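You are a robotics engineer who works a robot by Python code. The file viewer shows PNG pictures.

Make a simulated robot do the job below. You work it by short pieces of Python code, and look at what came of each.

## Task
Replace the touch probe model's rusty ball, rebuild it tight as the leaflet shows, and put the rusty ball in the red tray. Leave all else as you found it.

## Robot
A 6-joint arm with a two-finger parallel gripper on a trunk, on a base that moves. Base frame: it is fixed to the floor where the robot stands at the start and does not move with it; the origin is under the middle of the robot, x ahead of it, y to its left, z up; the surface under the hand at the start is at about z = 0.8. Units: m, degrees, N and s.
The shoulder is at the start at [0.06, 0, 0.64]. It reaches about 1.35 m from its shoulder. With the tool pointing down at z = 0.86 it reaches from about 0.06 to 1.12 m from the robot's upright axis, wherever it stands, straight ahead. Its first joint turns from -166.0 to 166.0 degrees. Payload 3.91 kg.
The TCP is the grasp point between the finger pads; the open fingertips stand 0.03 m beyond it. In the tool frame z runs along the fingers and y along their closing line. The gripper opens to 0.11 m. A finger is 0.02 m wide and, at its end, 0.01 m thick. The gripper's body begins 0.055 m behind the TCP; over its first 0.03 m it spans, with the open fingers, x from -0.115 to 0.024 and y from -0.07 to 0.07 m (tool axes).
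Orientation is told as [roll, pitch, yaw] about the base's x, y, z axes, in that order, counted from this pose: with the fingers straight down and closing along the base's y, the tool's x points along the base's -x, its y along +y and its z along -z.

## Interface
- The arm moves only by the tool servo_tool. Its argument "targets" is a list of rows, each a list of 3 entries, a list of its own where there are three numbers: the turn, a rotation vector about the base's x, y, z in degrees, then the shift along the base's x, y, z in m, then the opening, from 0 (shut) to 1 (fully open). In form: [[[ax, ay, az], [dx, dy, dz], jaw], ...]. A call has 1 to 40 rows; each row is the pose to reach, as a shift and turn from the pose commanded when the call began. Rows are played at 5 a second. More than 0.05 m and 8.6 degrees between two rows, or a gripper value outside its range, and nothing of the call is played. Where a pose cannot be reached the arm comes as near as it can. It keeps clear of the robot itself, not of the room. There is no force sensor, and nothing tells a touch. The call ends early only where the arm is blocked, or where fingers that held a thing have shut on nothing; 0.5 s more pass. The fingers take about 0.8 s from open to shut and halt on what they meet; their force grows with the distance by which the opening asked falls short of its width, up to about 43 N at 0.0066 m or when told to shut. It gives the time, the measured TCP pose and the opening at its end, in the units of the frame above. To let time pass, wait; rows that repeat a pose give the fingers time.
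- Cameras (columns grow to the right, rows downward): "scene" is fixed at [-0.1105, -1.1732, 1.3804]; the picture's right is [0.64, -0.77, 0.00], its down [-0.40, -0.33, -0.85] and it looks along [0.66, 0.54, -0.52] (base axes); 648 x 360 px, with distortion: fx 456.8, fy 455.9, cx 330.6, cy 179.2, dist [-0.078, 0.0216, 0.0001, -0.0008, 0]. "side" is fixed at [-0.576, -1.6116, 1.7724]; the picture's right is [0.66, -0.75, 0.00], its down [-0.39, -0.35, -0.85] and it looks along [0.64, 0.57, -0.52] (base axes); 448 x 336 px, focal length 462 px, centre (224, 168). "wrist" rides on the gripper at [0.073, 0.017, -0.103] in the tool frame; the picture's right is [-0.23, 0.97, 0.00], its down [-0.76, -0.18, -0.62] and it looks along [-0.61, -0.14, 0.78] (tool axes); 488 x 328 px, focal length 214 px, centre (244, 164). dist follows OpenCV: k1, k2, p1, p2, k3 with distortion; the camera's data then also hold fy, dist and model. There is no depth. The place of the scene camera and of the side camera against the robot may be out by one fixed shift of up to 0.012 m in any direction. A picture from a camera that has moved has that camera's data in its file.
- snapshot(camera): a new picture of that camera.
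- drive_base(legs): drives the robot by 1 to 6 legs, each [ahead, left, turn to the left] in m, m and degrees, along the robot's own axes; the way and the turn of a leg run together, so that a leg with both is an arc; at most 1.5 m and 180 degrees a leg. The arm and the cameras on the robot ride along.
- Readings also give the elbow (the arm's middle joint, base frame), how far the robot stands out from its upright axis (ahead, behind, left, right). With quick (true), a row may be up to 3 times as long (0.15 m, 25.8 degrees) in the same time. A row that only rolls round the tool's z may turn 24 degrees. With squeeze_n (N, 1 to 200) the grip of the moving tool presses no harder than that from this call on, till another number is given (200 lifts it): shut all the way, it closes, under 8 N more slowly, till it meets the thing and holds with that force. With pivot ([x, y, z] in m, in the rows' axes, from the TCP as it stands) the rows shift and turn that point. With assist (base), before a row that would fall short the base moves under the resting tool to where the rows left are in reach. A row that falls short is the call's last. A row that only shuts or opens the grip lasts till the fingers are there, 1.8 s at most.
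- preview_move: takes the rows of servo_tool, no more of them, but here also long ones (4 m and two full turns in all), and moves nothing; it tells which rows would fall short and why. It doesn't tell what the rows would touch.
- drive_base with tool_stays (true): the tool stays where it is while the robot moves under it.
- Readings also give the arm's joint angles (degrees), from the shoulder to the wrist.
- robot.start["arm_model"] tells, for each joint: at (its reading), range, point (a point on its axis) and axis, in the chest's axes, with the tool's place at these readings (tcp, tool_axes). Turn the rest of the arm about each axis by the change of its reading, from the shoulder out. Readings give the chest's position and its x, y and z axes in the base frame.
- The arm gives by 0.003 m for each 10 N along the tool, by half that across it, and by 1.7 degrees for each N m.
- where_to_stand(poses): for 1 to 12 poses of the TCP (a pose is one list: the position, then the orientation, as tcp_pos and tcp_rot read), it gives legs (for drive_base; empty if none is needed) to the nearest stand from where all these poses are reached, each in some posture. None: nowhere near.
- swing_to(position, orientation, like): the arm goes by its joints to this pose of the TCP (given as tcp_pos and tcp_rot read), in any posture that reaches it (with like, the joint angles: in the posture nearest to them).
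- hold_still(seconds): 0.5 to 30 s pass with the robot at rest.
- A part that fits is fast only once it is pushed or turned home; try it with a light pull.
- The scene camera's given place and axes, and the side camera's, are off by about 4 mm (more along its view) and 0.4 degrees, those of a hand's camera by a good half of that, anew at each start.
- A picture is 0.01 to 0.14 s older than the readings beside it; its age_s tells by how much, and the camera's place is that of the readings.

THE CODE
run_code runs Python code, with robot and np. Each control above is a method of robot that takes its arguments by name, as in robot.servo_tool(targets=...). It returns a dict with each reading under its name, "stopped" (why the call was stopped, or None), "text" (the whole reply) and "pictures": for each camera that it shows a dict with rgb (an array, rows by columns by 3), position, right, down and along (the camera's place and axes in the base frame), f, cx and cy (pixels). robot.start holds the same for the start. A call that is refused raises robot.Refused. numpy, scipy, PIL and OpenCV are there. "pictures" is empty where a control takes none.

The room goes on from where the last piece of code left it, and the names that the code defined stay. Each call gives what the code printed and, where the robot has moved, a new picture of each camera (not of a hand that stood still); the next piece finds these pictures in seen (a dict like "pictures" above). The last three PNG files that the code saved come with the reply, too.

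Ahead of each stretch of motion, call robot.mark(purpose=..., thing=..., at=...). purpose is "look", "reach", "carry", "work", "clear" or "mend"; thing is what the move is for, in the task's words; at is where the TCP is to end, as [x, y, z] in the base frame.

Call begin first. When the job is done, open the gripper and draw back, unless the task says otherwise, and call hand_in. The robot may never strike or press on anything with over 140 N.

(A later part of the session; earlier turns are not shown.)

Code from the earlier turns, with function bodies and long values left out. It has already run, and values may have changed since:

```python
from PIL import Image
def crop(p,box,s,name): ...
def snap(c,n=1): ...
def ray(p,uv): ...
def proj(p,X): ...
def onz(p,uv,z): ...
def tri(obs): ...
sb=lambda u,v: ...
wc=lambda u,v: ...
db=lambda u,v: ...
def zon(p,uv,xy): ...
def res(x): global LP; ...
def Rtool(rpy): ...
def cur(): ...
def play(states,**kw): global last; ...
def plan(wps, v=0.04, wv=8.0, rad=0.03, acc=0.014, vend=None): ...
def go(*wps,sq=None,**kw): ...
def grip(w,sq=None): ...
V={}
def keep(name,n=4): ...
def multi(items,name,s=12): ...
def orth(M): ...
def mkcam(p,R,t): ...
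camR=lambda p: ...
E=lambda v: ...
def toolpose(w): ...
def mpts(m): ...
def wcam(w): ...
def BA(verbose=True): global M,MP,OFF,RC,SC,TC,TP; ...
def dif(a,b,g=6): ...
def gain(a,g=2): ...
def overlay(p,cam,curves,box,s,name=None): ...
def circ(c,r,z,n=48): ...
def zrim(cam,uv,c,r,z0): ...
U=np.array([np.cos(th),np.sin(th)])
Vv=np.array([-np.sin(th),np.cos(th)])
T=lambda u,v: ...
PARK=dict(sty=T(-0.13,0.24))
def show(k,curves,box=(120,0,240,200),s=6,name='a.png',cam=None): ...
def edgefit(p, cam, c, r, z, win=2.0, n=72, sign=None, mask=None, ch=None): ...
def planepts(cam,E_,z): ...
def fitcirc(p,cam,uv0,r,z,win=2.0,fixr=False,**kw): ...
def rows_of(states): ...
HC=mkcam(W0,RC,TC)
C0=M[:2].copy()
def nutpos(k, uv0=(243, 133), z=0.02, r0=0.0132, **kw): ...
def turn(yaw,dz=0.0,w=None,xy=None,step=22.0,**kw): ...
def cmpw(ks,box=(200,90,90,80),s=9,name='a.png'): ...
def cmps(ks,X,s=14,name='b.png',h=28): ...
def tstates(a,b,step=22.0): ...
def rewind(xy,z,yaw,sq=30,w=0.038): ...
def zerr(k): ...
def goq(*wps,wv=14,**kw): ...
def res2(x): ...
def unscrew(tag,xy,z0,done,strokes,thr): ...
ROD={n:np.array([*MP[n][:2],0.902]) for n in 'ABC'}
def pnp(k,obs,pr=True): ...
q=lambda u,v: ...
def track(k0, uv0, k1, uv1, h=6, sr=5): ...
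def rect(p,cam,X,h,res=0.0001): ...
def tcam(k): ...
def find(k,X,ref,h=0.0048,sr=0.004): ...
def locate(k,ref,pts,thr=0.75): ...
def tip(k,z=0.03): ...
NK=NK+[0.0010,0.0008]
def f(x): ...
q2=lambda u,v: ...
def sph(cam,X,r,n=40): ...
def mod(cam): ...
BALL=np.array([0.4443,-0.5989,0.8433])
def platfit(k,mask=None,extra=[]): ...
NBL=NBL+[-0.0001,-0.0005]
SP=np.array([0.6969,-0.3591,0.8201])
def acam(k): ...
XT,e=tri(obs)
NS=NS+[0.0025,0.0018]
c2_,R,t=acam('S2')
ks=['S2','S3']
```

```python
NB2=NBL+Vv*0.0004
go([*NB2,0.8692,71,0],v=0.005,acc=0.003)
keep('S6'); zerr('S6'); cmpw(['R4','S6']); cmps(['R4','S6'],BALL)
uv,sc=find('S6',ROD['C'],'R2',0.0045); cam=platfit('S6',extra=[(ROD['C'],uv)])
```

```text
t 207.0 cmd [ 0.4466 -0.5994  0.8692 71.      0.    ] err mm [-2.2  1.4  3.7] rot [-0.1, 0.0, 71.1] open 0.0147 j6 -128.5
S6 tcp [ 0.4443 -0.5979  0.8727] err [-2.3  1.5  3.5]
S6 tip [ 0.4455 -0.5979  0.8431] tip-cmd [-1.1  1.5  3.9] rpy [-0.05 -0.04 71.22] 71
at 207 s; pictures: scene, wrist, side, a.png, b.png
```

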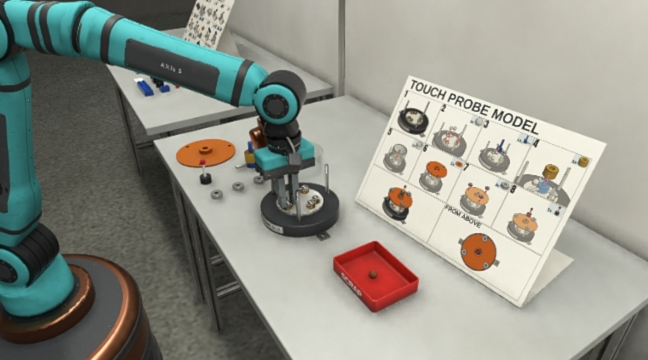

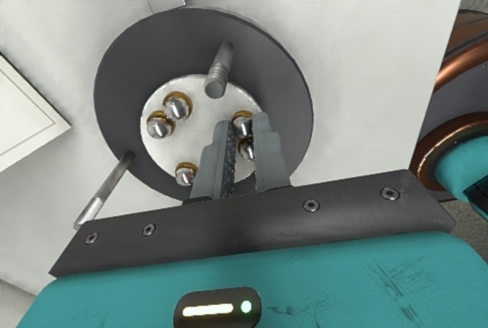

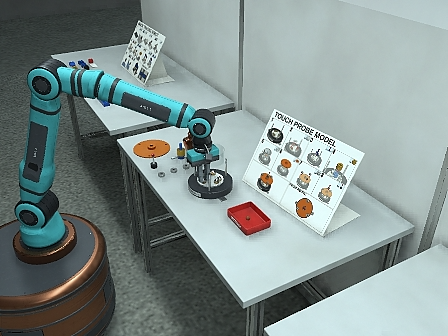

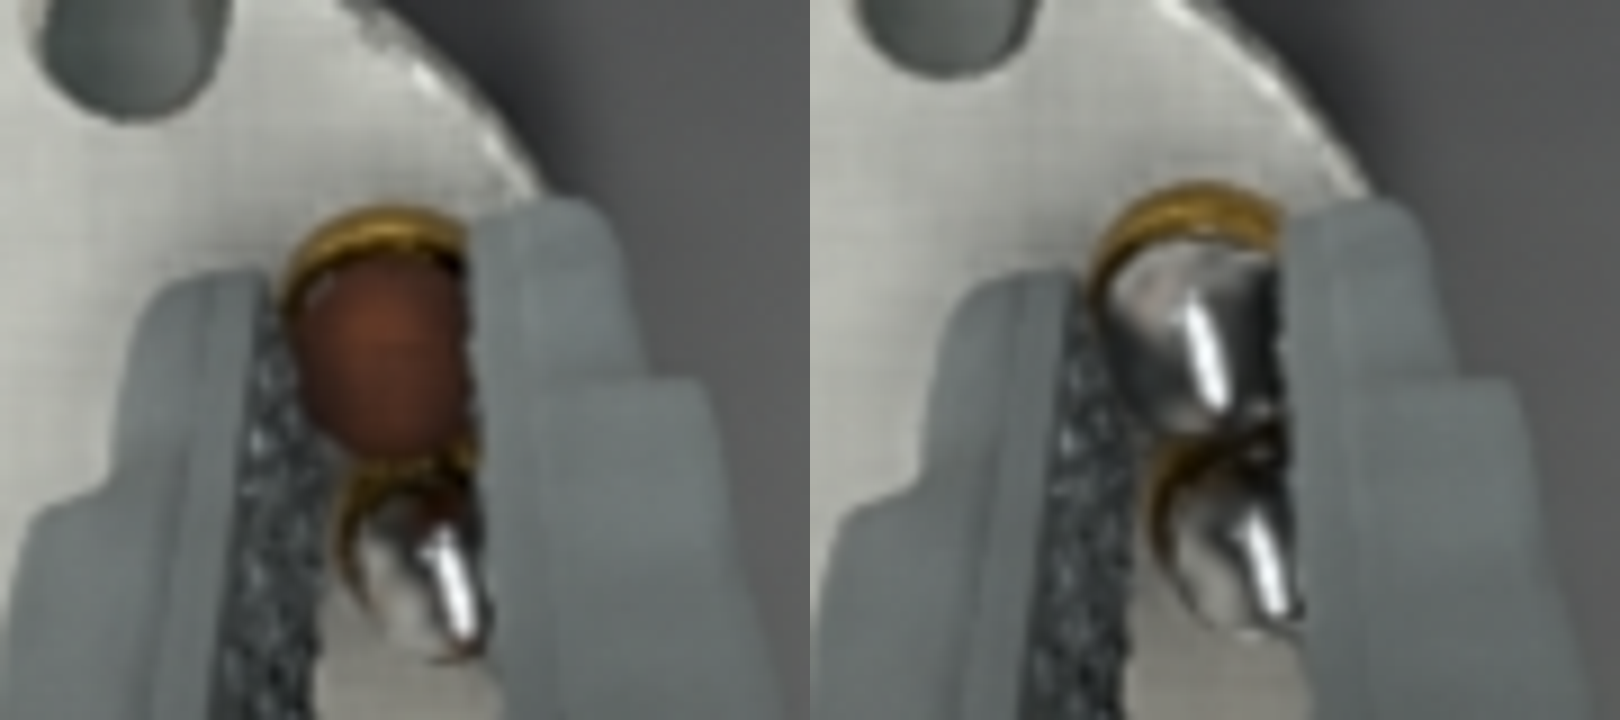

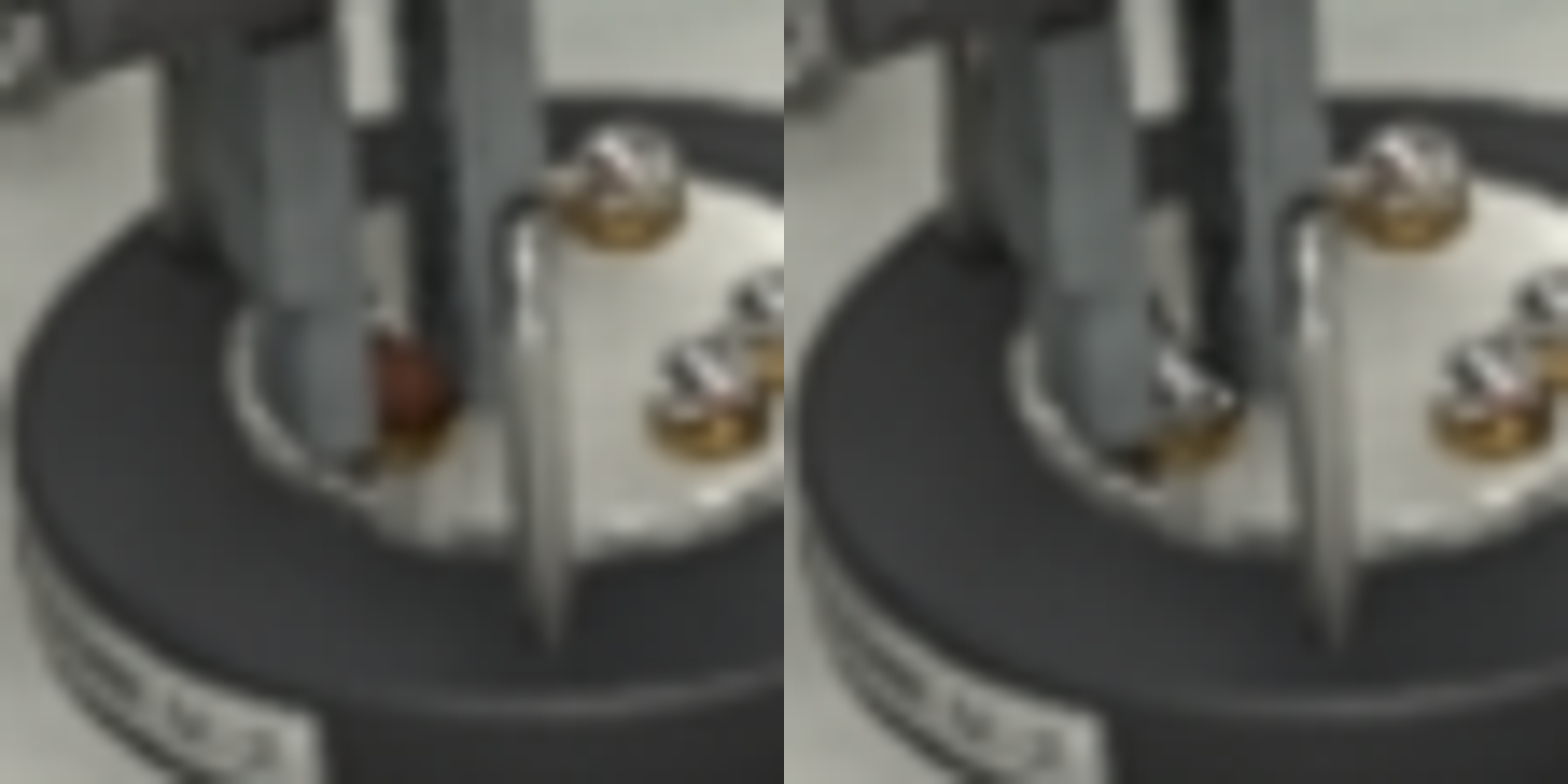

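```python
robot.mark(purpose='clear',thing='spare ball',at=[*BALL[:2],0.97])
grip(0.028); keep('S7'); cmpw(['R2','S7'],name='b.png')
x,y=PARK['car']
robot.mark(purpose='reach',thing='carrier with its brass weight',at=[x,y,0.876])
go([*NB2,0.972,71,0.03],[x,y,0.96,-15,0.03],[x,y,0.91,-19,0.03],[x,y,0.8732,-19,0.03],rad=[0.025,0.03,0.02],vend=0.006)
keep('K4'); zerr('K4'); cmpw(['K_rel','K4'],(170,20,150,160),5)
multi([(V[k]['s'],(272,175,55,50)) for k in ('K_down','K4')],'c.png',15)
```

```text
t 207.5 cmd [ 0.4466 -0.5994  0.8692 71.      0.028 ] err mm [-2.3  1.9  0.6] rot [0.0, 0.0, 71.1] open 0.0273 j6 -128.4
t 211.9 cmd [  0.561   -0.3584   0.8732 -19.       0.03  ] err mm [-2.5  2.7  4.1] rot [0.0, 0.0, -18.9] open 0.0307 j6 -16.6
K4 tcp [ 0.5586 -0.3557  0.8774] err [-2.4  2.6  4.2]
at 212 s; pictures: scene, wrist, side, b.png, a.png, c.png
```

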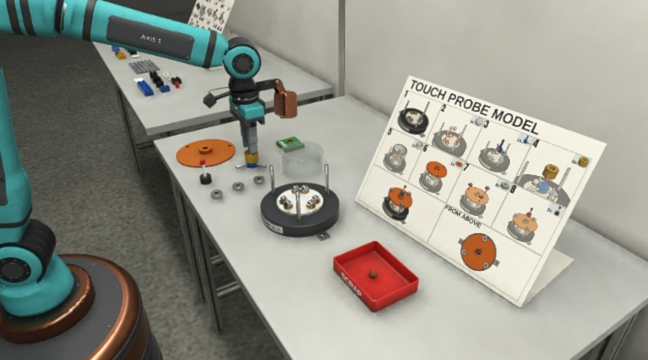

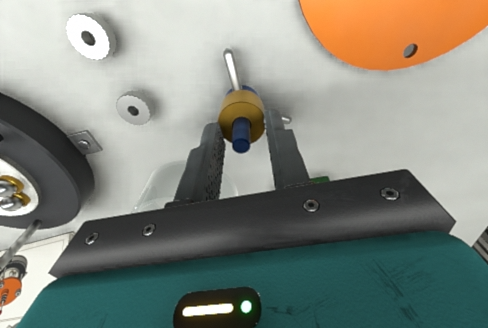

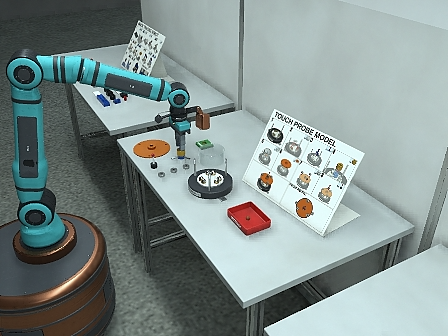

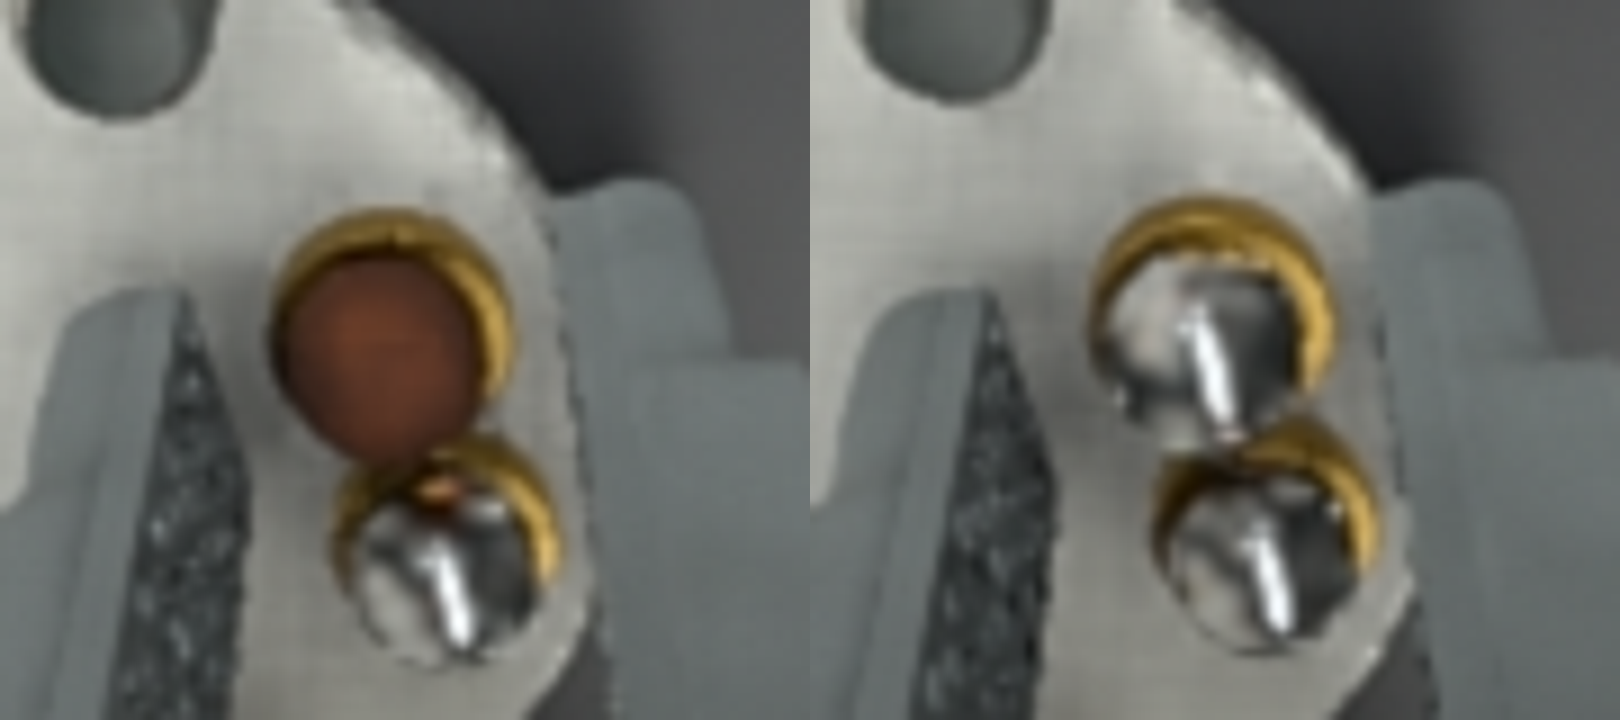

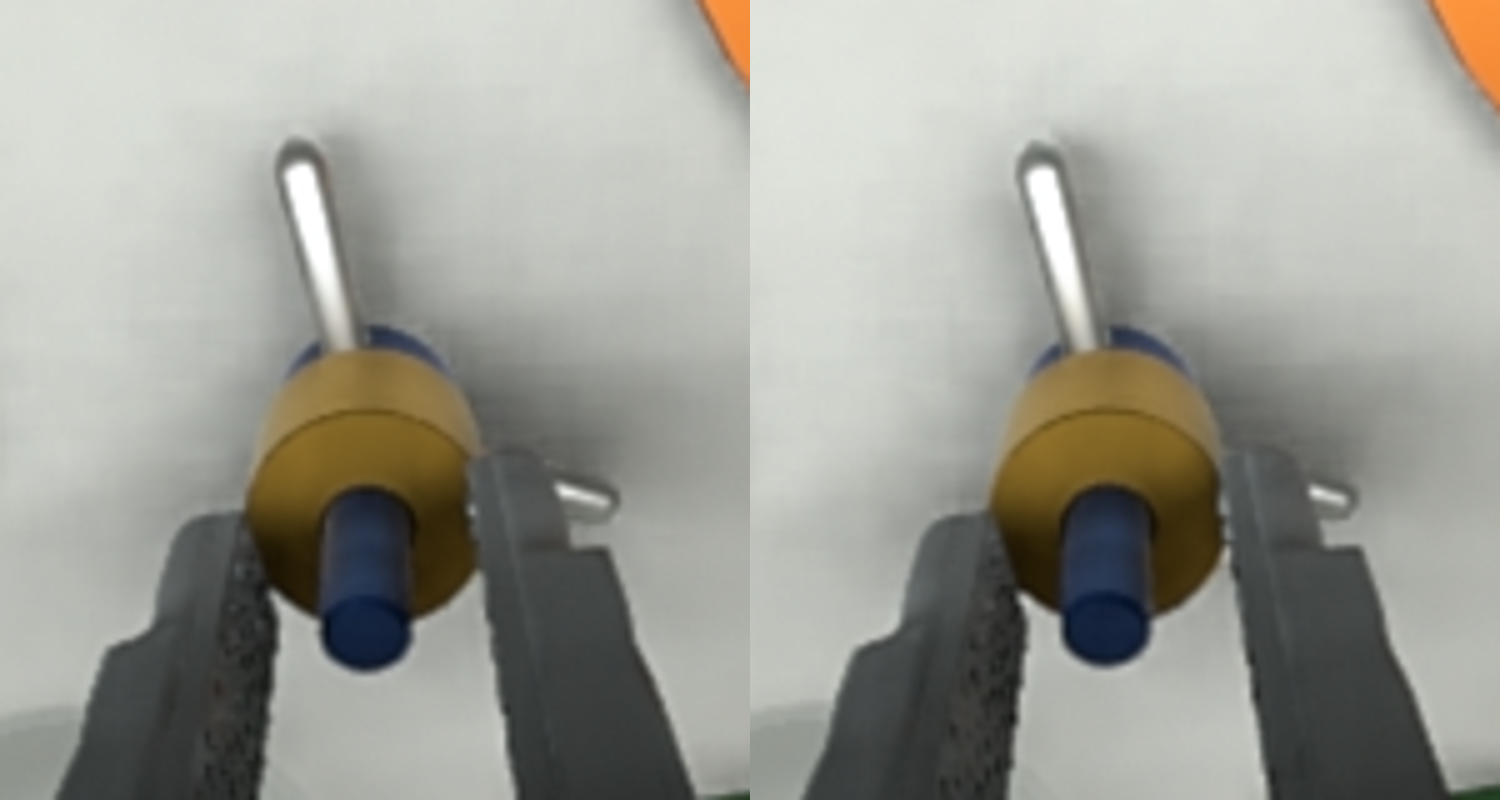

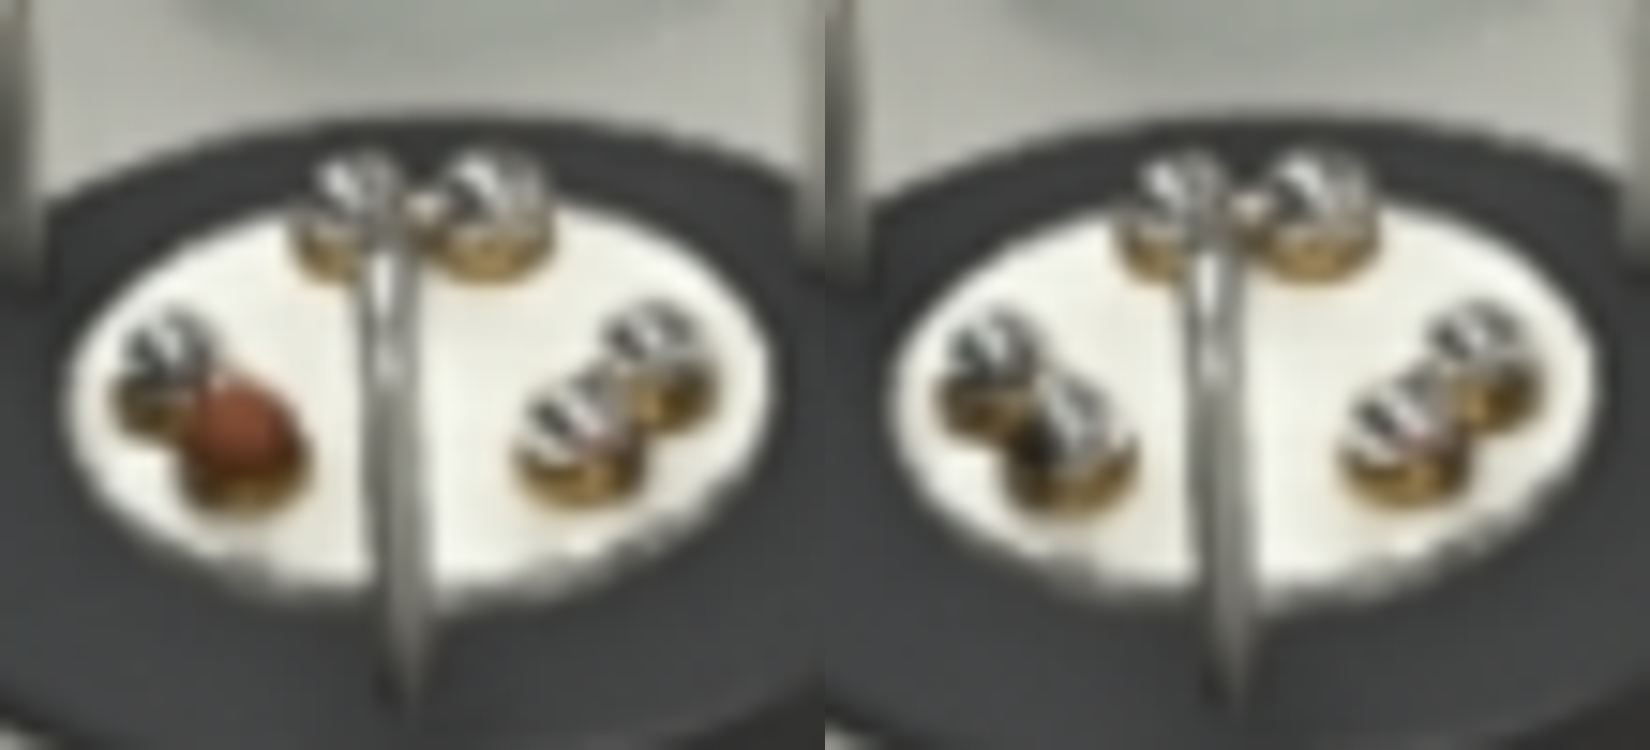

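```python
p=PARK['car']-Vv*0.0011
play([[*p,0.8728,-19,0.024],[*p,0.8728,-19,0.018],[*p,0.8728,-19,0]],squeeze_n=25)
keep('K5'); assert 0.008<last['opening']<0.014
robot.mark(purpose='carry',thing='carrier with its brass weight',at=[*C0,0.9165])
go([*p,0.997,-19,0],[*NK,1.005,-19,0],[*NK,0.929,-19,0],rad=[0.04,0.025],acc=0.009,v=0.035,vend=0.005)
keep('K6'); zerr('K6'); cmpw(['K3','K6'],(170,20,150,160),5); cmps(['K3','K6'],[*C0,0.86],10,h=40)
for k in ('K3','K6'): locate(k,'K1',[(ROD['A'],0.0045),(ROD['C'],0.0045)],0.6)
print(tip('K2'))
```

```text
t 213.0 cmd [  0.5606  -0.3594   0.8728 -19.       0.    ] err mm [-2.1  2.4  2.4] rot [-0.3, 0.0, -18.9] open 0.0111 j6 -16.7
t 217.2 cmd [  0.4817  -0.601    0.929  -19.       0.    ] err mm [-1.2  1.6  2.9] rot [0.0, 0.0, -18.9] open 0.011 j6 -36.2
K6 tcp [ 0.4807 -0.6001  0.9311] err [-1.   0.9  2.1]
[331.1  55.6] 0.67 | [142.1 102.1] 0.98 | 
K3 tcp [ 0.4792 -0.5999  0.9315] tip [ 0.4792 -0.5999  0.9015] tip-cmd [-2.5  1.1  1.5] rpy [  0.02   0.05 -18.85] res [ 0.02 -0.04  0.01  0.07]
[330.8  54.7] 0.67 | [140.7 101.9] 0.97 | 
K6 tcp [ 0.4799 -0.5998  0.9308] tip [ 0.4799 -0.5997  0.9008] tip-cmd [-1.8  1.2  1.8] rpy [  0.02   0.05 -18.92] res [ 0.01  0.03 -0.02 -0.07]
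[ 0.4785 -0.6002  0.8866]
at 217 s; pictures: scene, wrist, side, a.png, b.png
```

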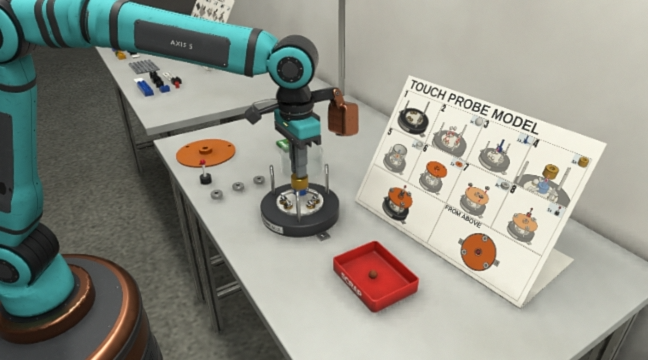

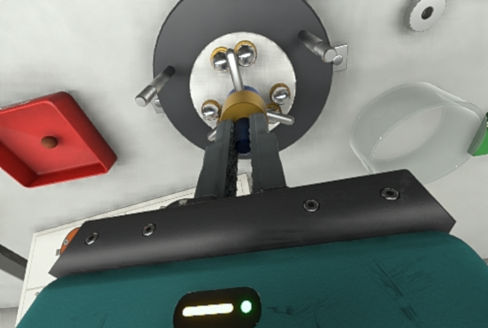

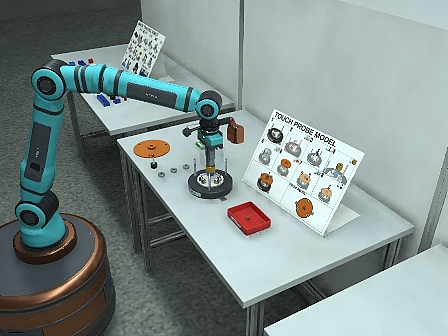

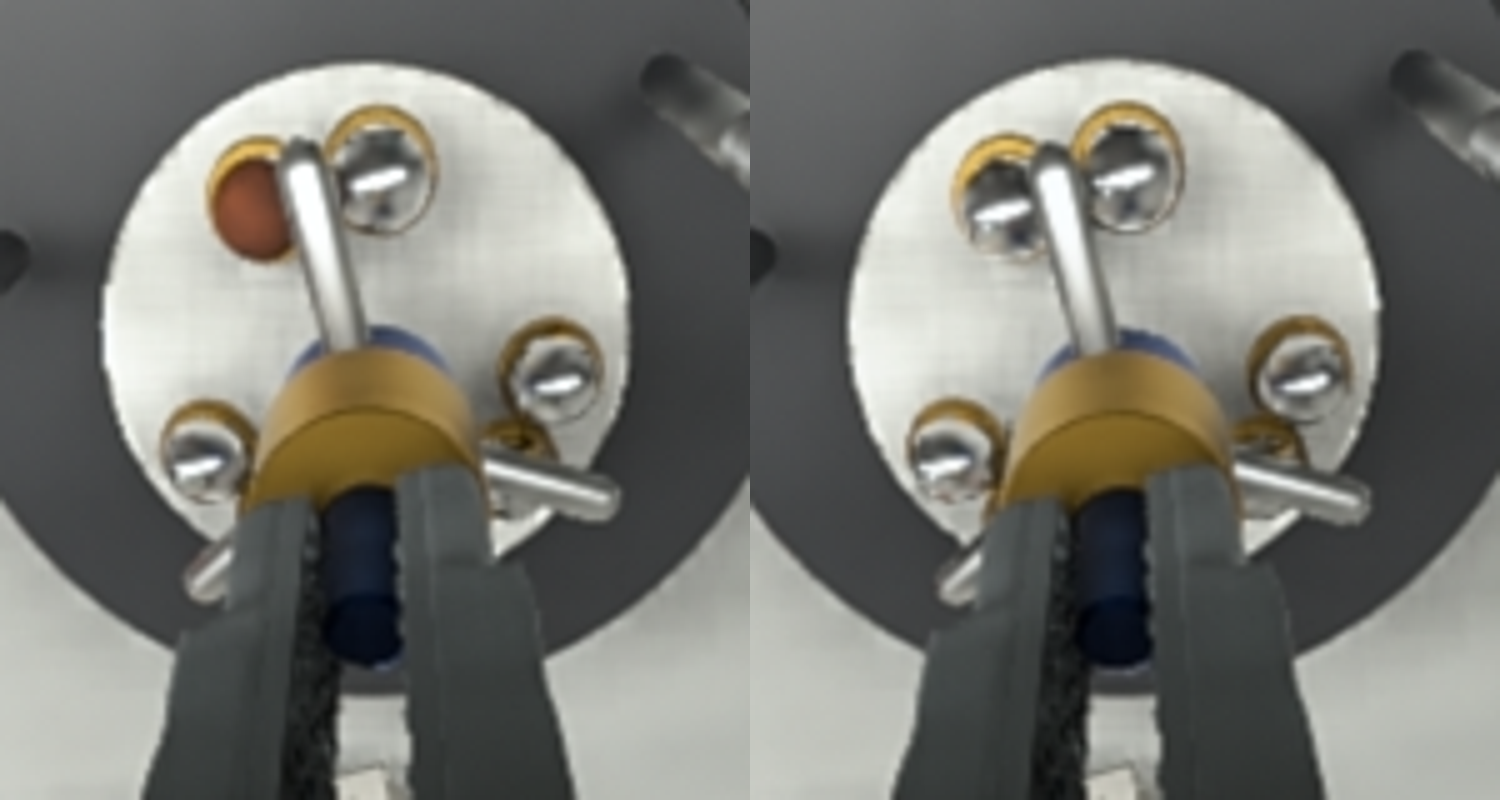

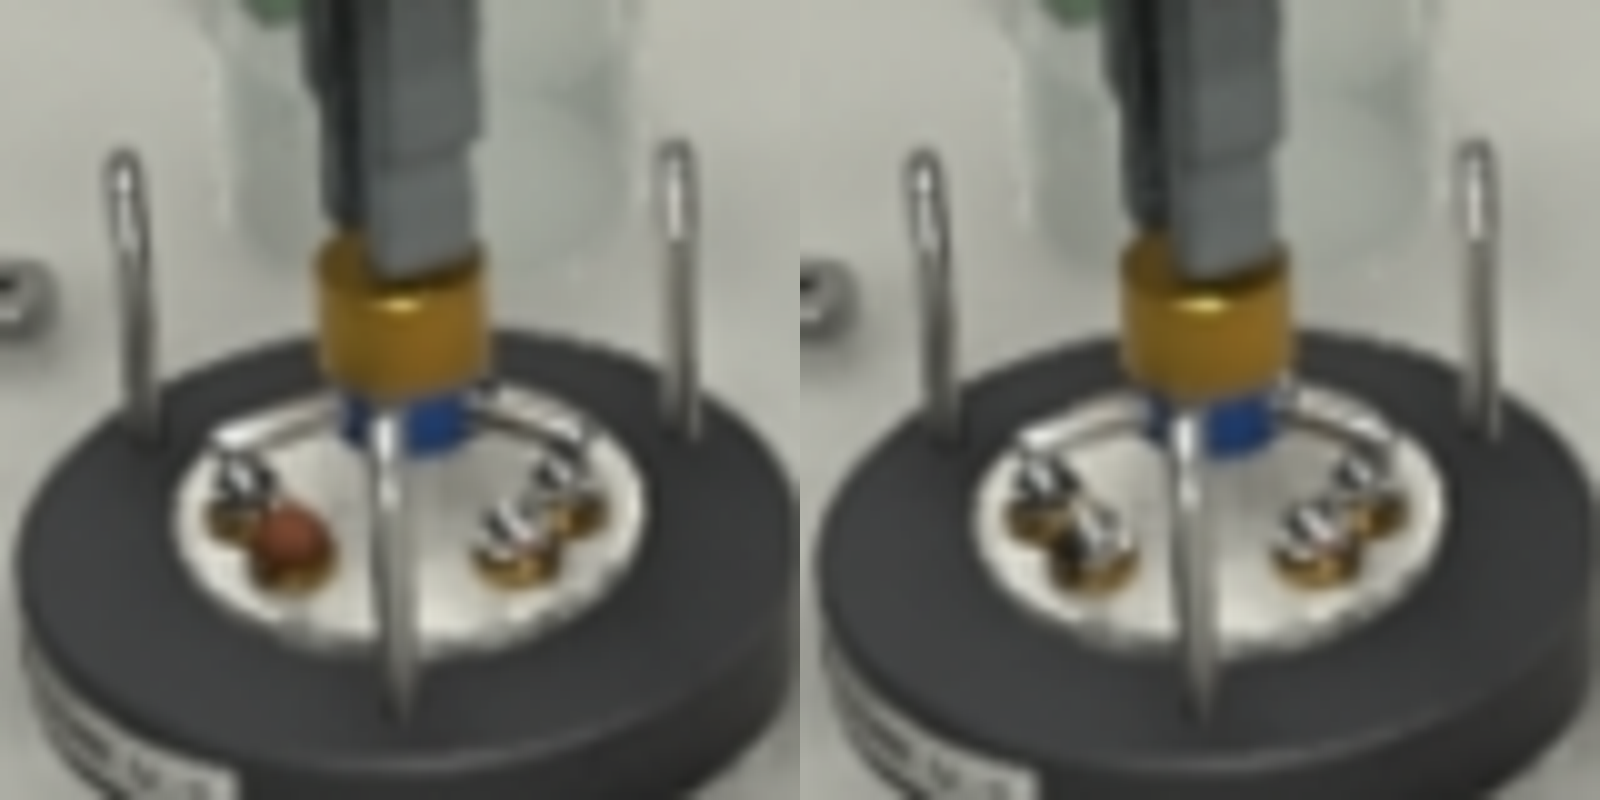

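```python
NK2=NK+[-0.0015,-0.0003]
go([*NK2,0.9147,-19,0],v=0.005,acc=0.003)
keep('K7'); z=zerr('K7'); locate('K7','K1',[(ROD['A'],0.0045),(ROD['C'],0.0045)],0.6)
d=tip('K7')-tip('K2'); print(d*1000)
assert np.abs(d).max()<0.0016
robot.mark(purpose='clear',thing='carrier with its brass weight',at=[*C0,0.97])
grip(0.04); keep('K8'); cam=locate('K8','K1',[(ROD['A'],0.0045),(ROD['C'],0.0045)],0.6)
cmpw(['K1','K8'],(170,20,150,160),5); cmps(['K1','K8'],[*C0,0.86],10,h=40)
```

```text
t 218.6 cmd [  0.4802  -0.6013   0.9147 -19.       0.    ] err mm [-1.3  0.6  2.8] rot [-0.1, 0.0, -18.9] open 0.0108 j6 -36.2
K7 tcp [ 0.4787 -0.6002  0.9168] err [-1.5  1.1  2.1]
[341.   64.5] 0.95 | [134.4 113.6] 0.99 | 
K7 tcp [ 0.478  -0.5998  0.9169] tip [ 0.478  -0.5999  0.8869] tip-cmd [-2.2  1.4  2.2] rpy [ -0.06   0.08 -18.85] res [-0.   -0.08  0.    0.07]
[-0.5801  0.3127  0.2251]
t 219.2 cmd [  0.4802  -0.6013   0.9147 -19.       0.04  ] err mm [-0.9  3.   1.8] rot [-0.1, 0.0, -19.0] open 0.0398 j6 -36.2
[341.1  64.1] 0.96 | [133.5 113.7] 0.99 | 
K8 tcp [ 0.4784 -0.5998  0.9163] tip [ 0.4783 -0.5998  0.8863] tip-cmd [-1.8  1.5  1.6] rpy [ -0.11   0.04 -18.9 ] res [-0.03 -0.05  0.    0.04]
at 219 s; pictures: scene, wrist, side, a.png, b.png
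```

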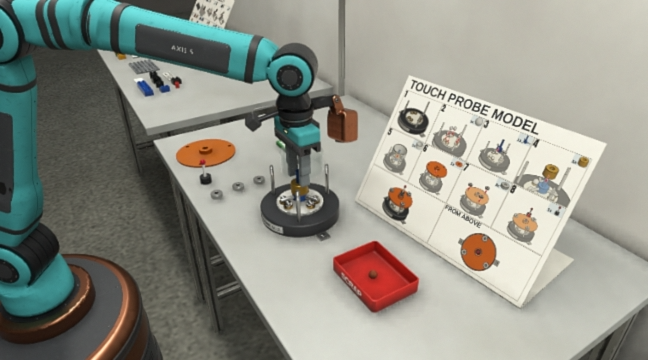

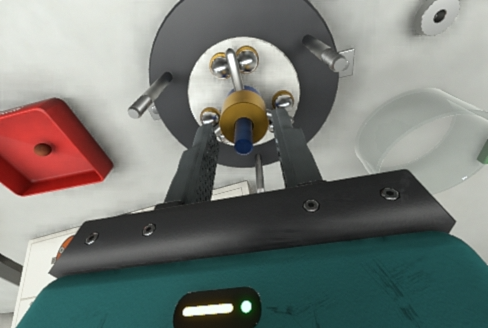

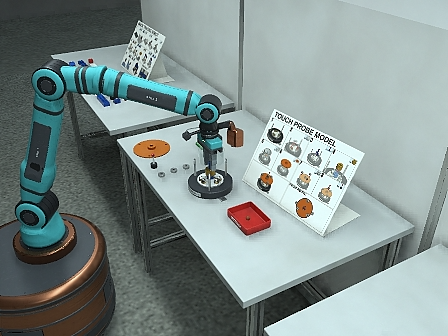

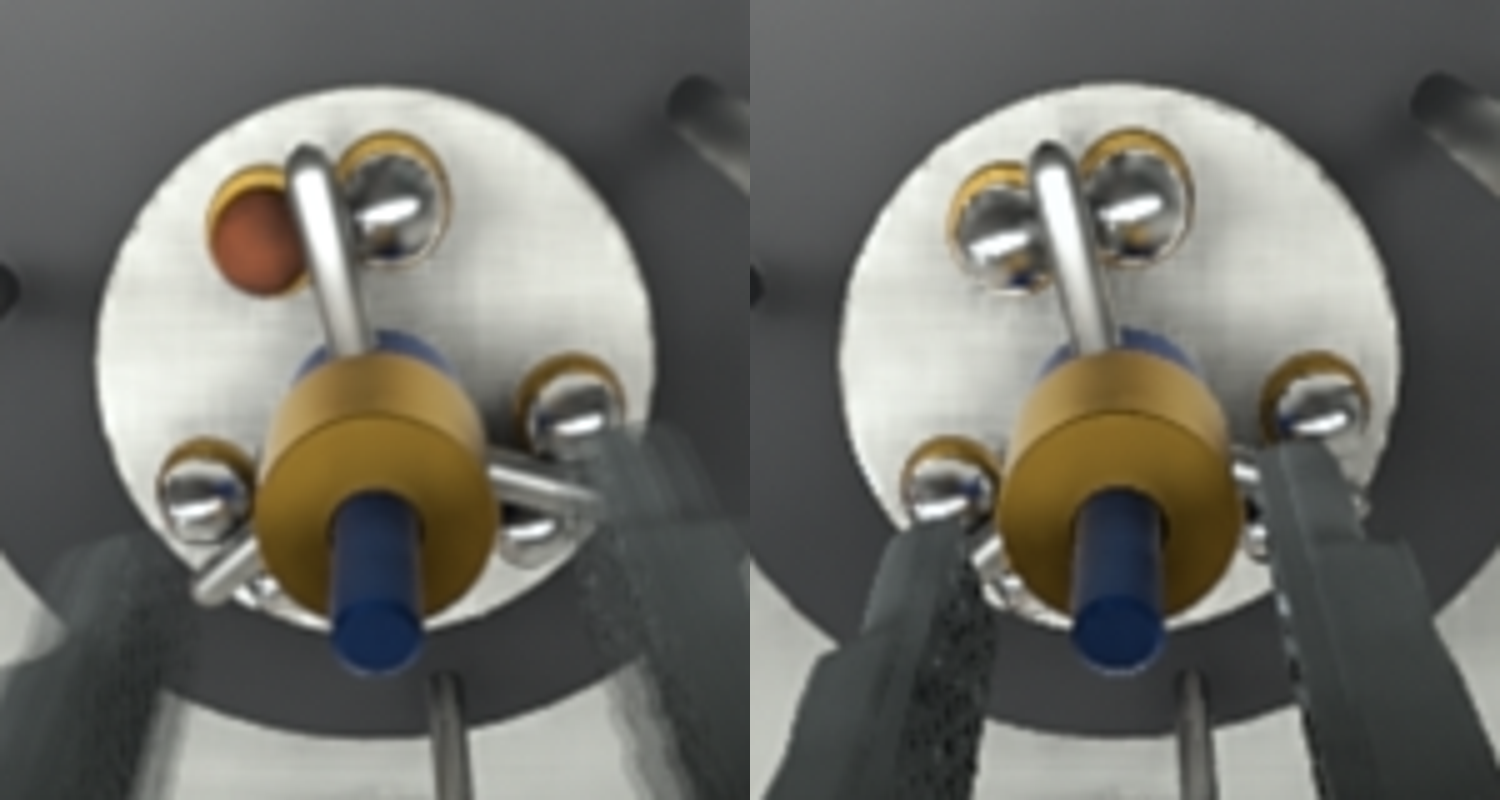

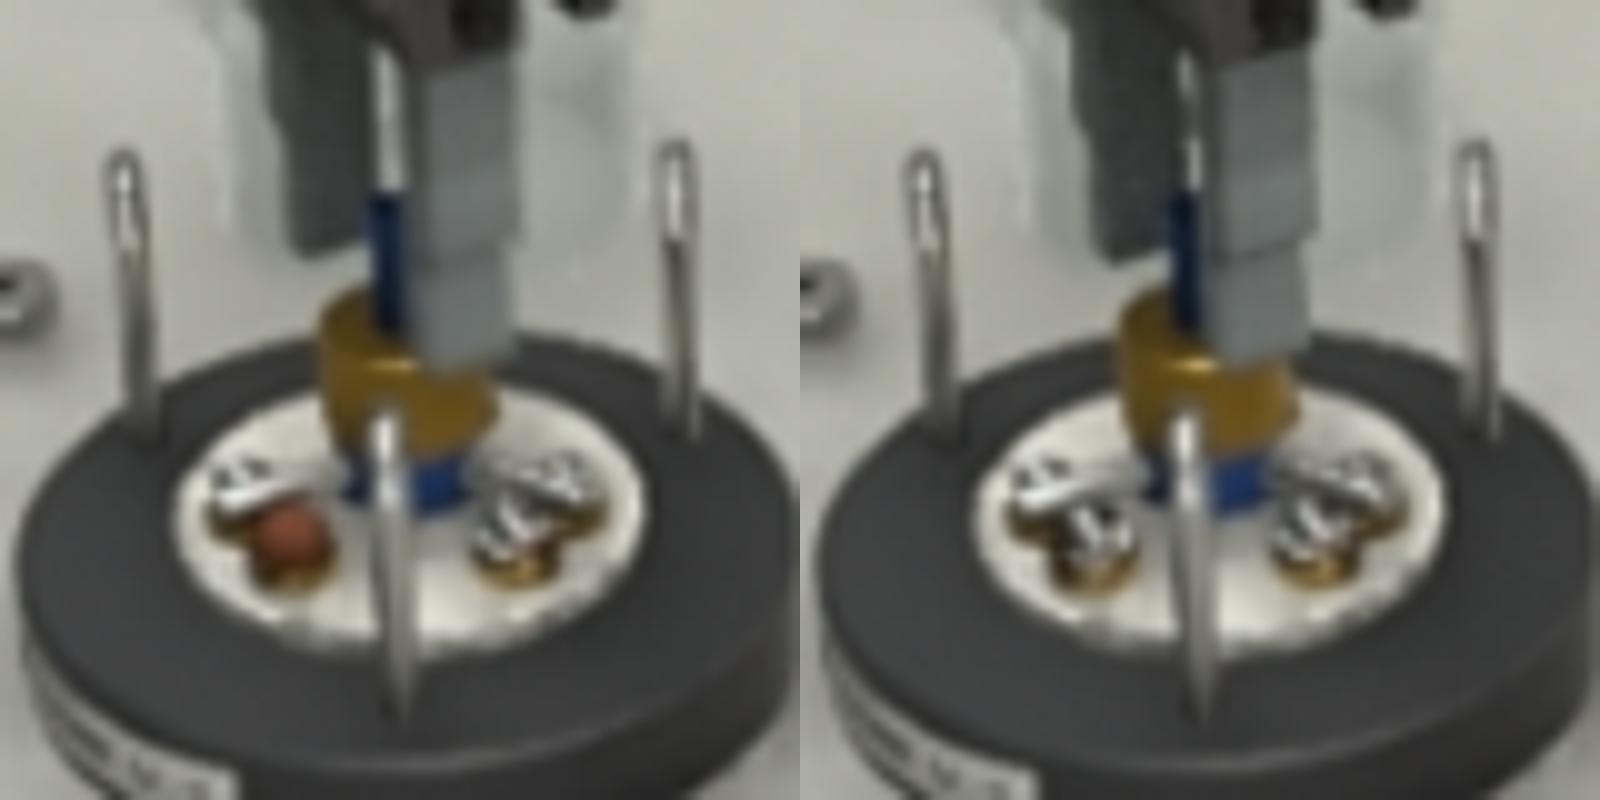

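```python
x,y=PARK['tube']
robot.mark(purpose='reach',thing='clear tube',at=[x,y,0.863])
go([*NK2,0.975,-19,0.05],[x,y,0.965,-19,0.11],[x,y,0.886,-19,0.11],rad=[0.025,0.035],vend=0.006)
keep('T6'); zerr('T6')
def tubefit(k,z):
    w=V[k]['w']; out=[]
    c,r,uv,n,e=fitcirc(w,HC,proj(HC,[0.0005,0,z])[0],0.0535,z,win=2.5,n=240,mask=lambda q:q[1]<(135 if z>0.025 else 95))
    print(k,'outer',np.round(c*1000,2),round(r*1000,2),n,round(e,2)); return c,r
ims=[]
for k,z in (('T_down2',0.0098),('T_rel',0.0098),('T_rel2',0.038),('T6',0.0352)):
    c,r=tubefit(k,z); ims.append(overlay(V[k]['w'],HC,[circ(c,r,z,90)],(150,20,195,165),4))
Image.fromarray(np.vstack([np.hstack(ims[:2]),np.hstack(ims[2:])])).save('a.png')
multi([(V[k]['s'],(272,162,55,60)) for k in ('T_rel2','T6')],'c.png',15)
c_,R,t=acam('T_rel2'); TP['T_rel2']=(R,t); Xe=onz(c_,(381.3,83.7),0.8117); uv,sc=find('T6',Xe,'T_rel2',0.008); print(uv,sc)
```

```text
t 222.2 cmd [  0.6282  -0.4711   0.886  -19.       0.11  ] err mm [-1.6  1.1  1.7] rot [0.1, -0.1, -19.0] open 0.1077 j6 -20.8
T6 tcp [ 0.6267 -0.4696  0.8878] err [-1.5  1.5  1.8]
T_down2 outer [1.84 0.07] 52.33 68 0.13
T_rel outer [ 1.5  -0.02] 52.81 69 0.11
T_rel2 outer [ 0.7 -0.7] 53.37 118 0.11
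T6 outer [ 1.61 -0.68] 53.17 111 0.09
[382.7481  83.9194] 0.99561846
at 222 s; pictures: scene, wrist, side, a.png, c.png
```

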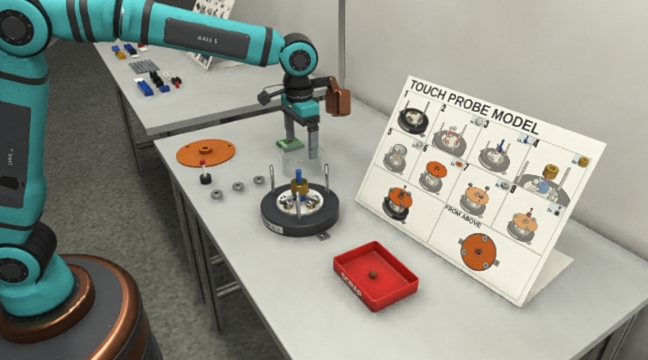

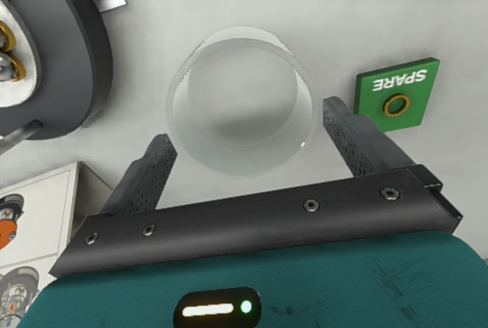

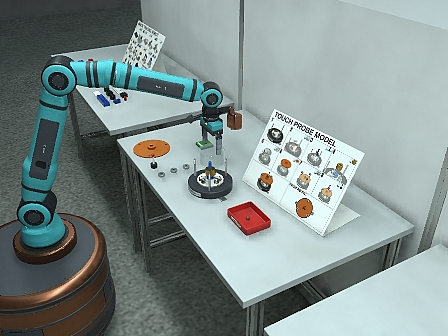

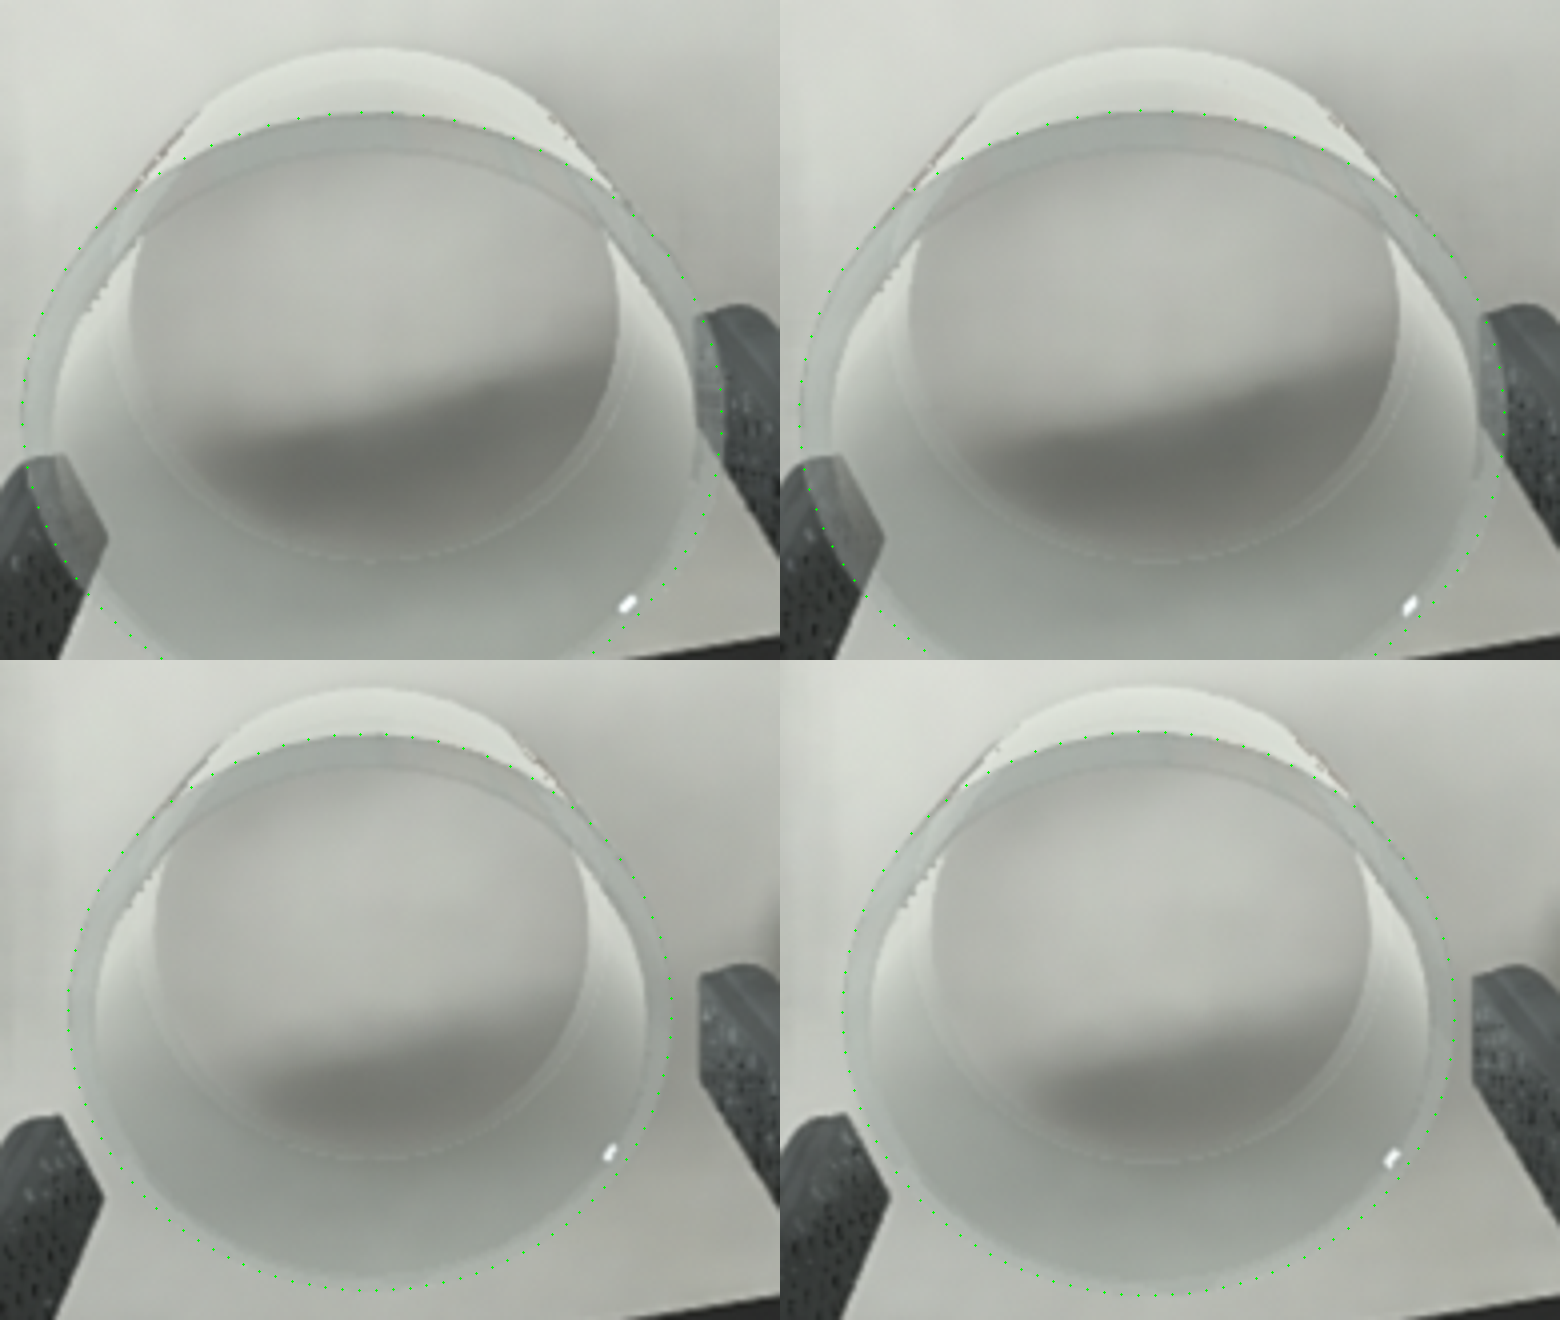

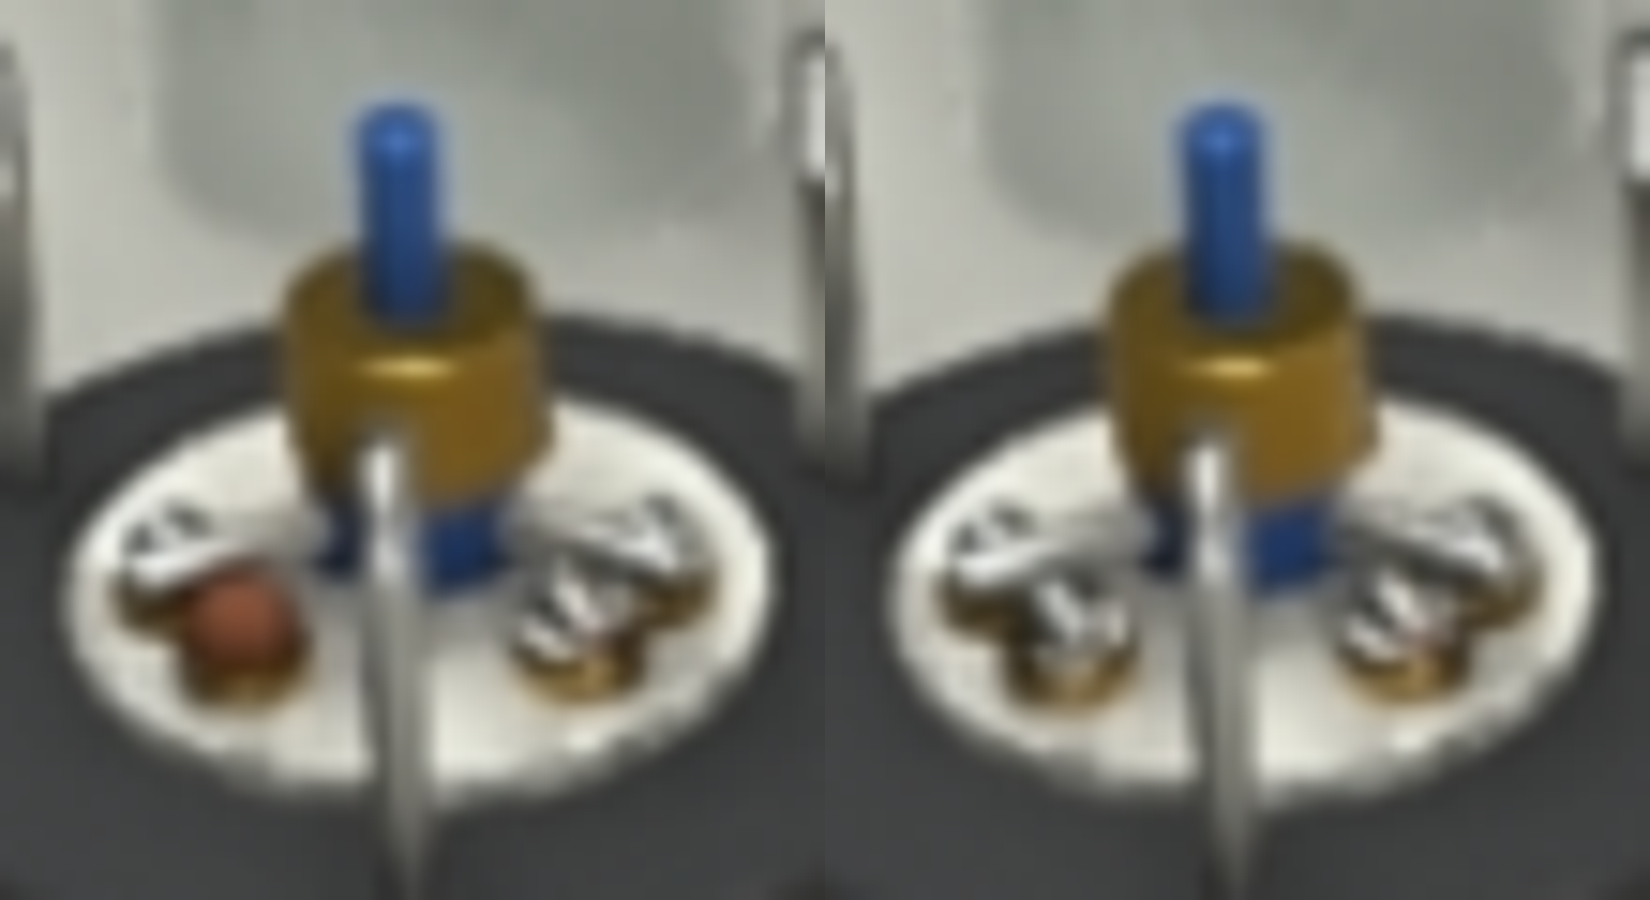

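```python
p=PARK['tube']-Vv*0.0007-U*0.0007
play([[*p,0.8855,-19,0.102],[*p,0.885,-19,0.102],[*p,0.8845,-19,0.11]],squeeze_n=25)
keep('T7'); zerr('T7'); c,r=tubefit('T7',0.0335); cmpw(['T_rel2','T7'],(140,20,210,165),4)
```

```text
t 223.1 cmd [  0.6273  -0.4715   0.8845 -19.       0.11  ] err mm [-2.9  1.1  3.4] rot [0.2, 0.0, -19.0] open 0.1097 j6 -20.9
T7 tcp [ 0.6244 -0.4706  0.8874] err [-2.9  0.9  2.9]
T7 outer [0.33 0.49] 53.18 111 0.12
at 223 s; pictures: scene, wrist, side, a.png
```

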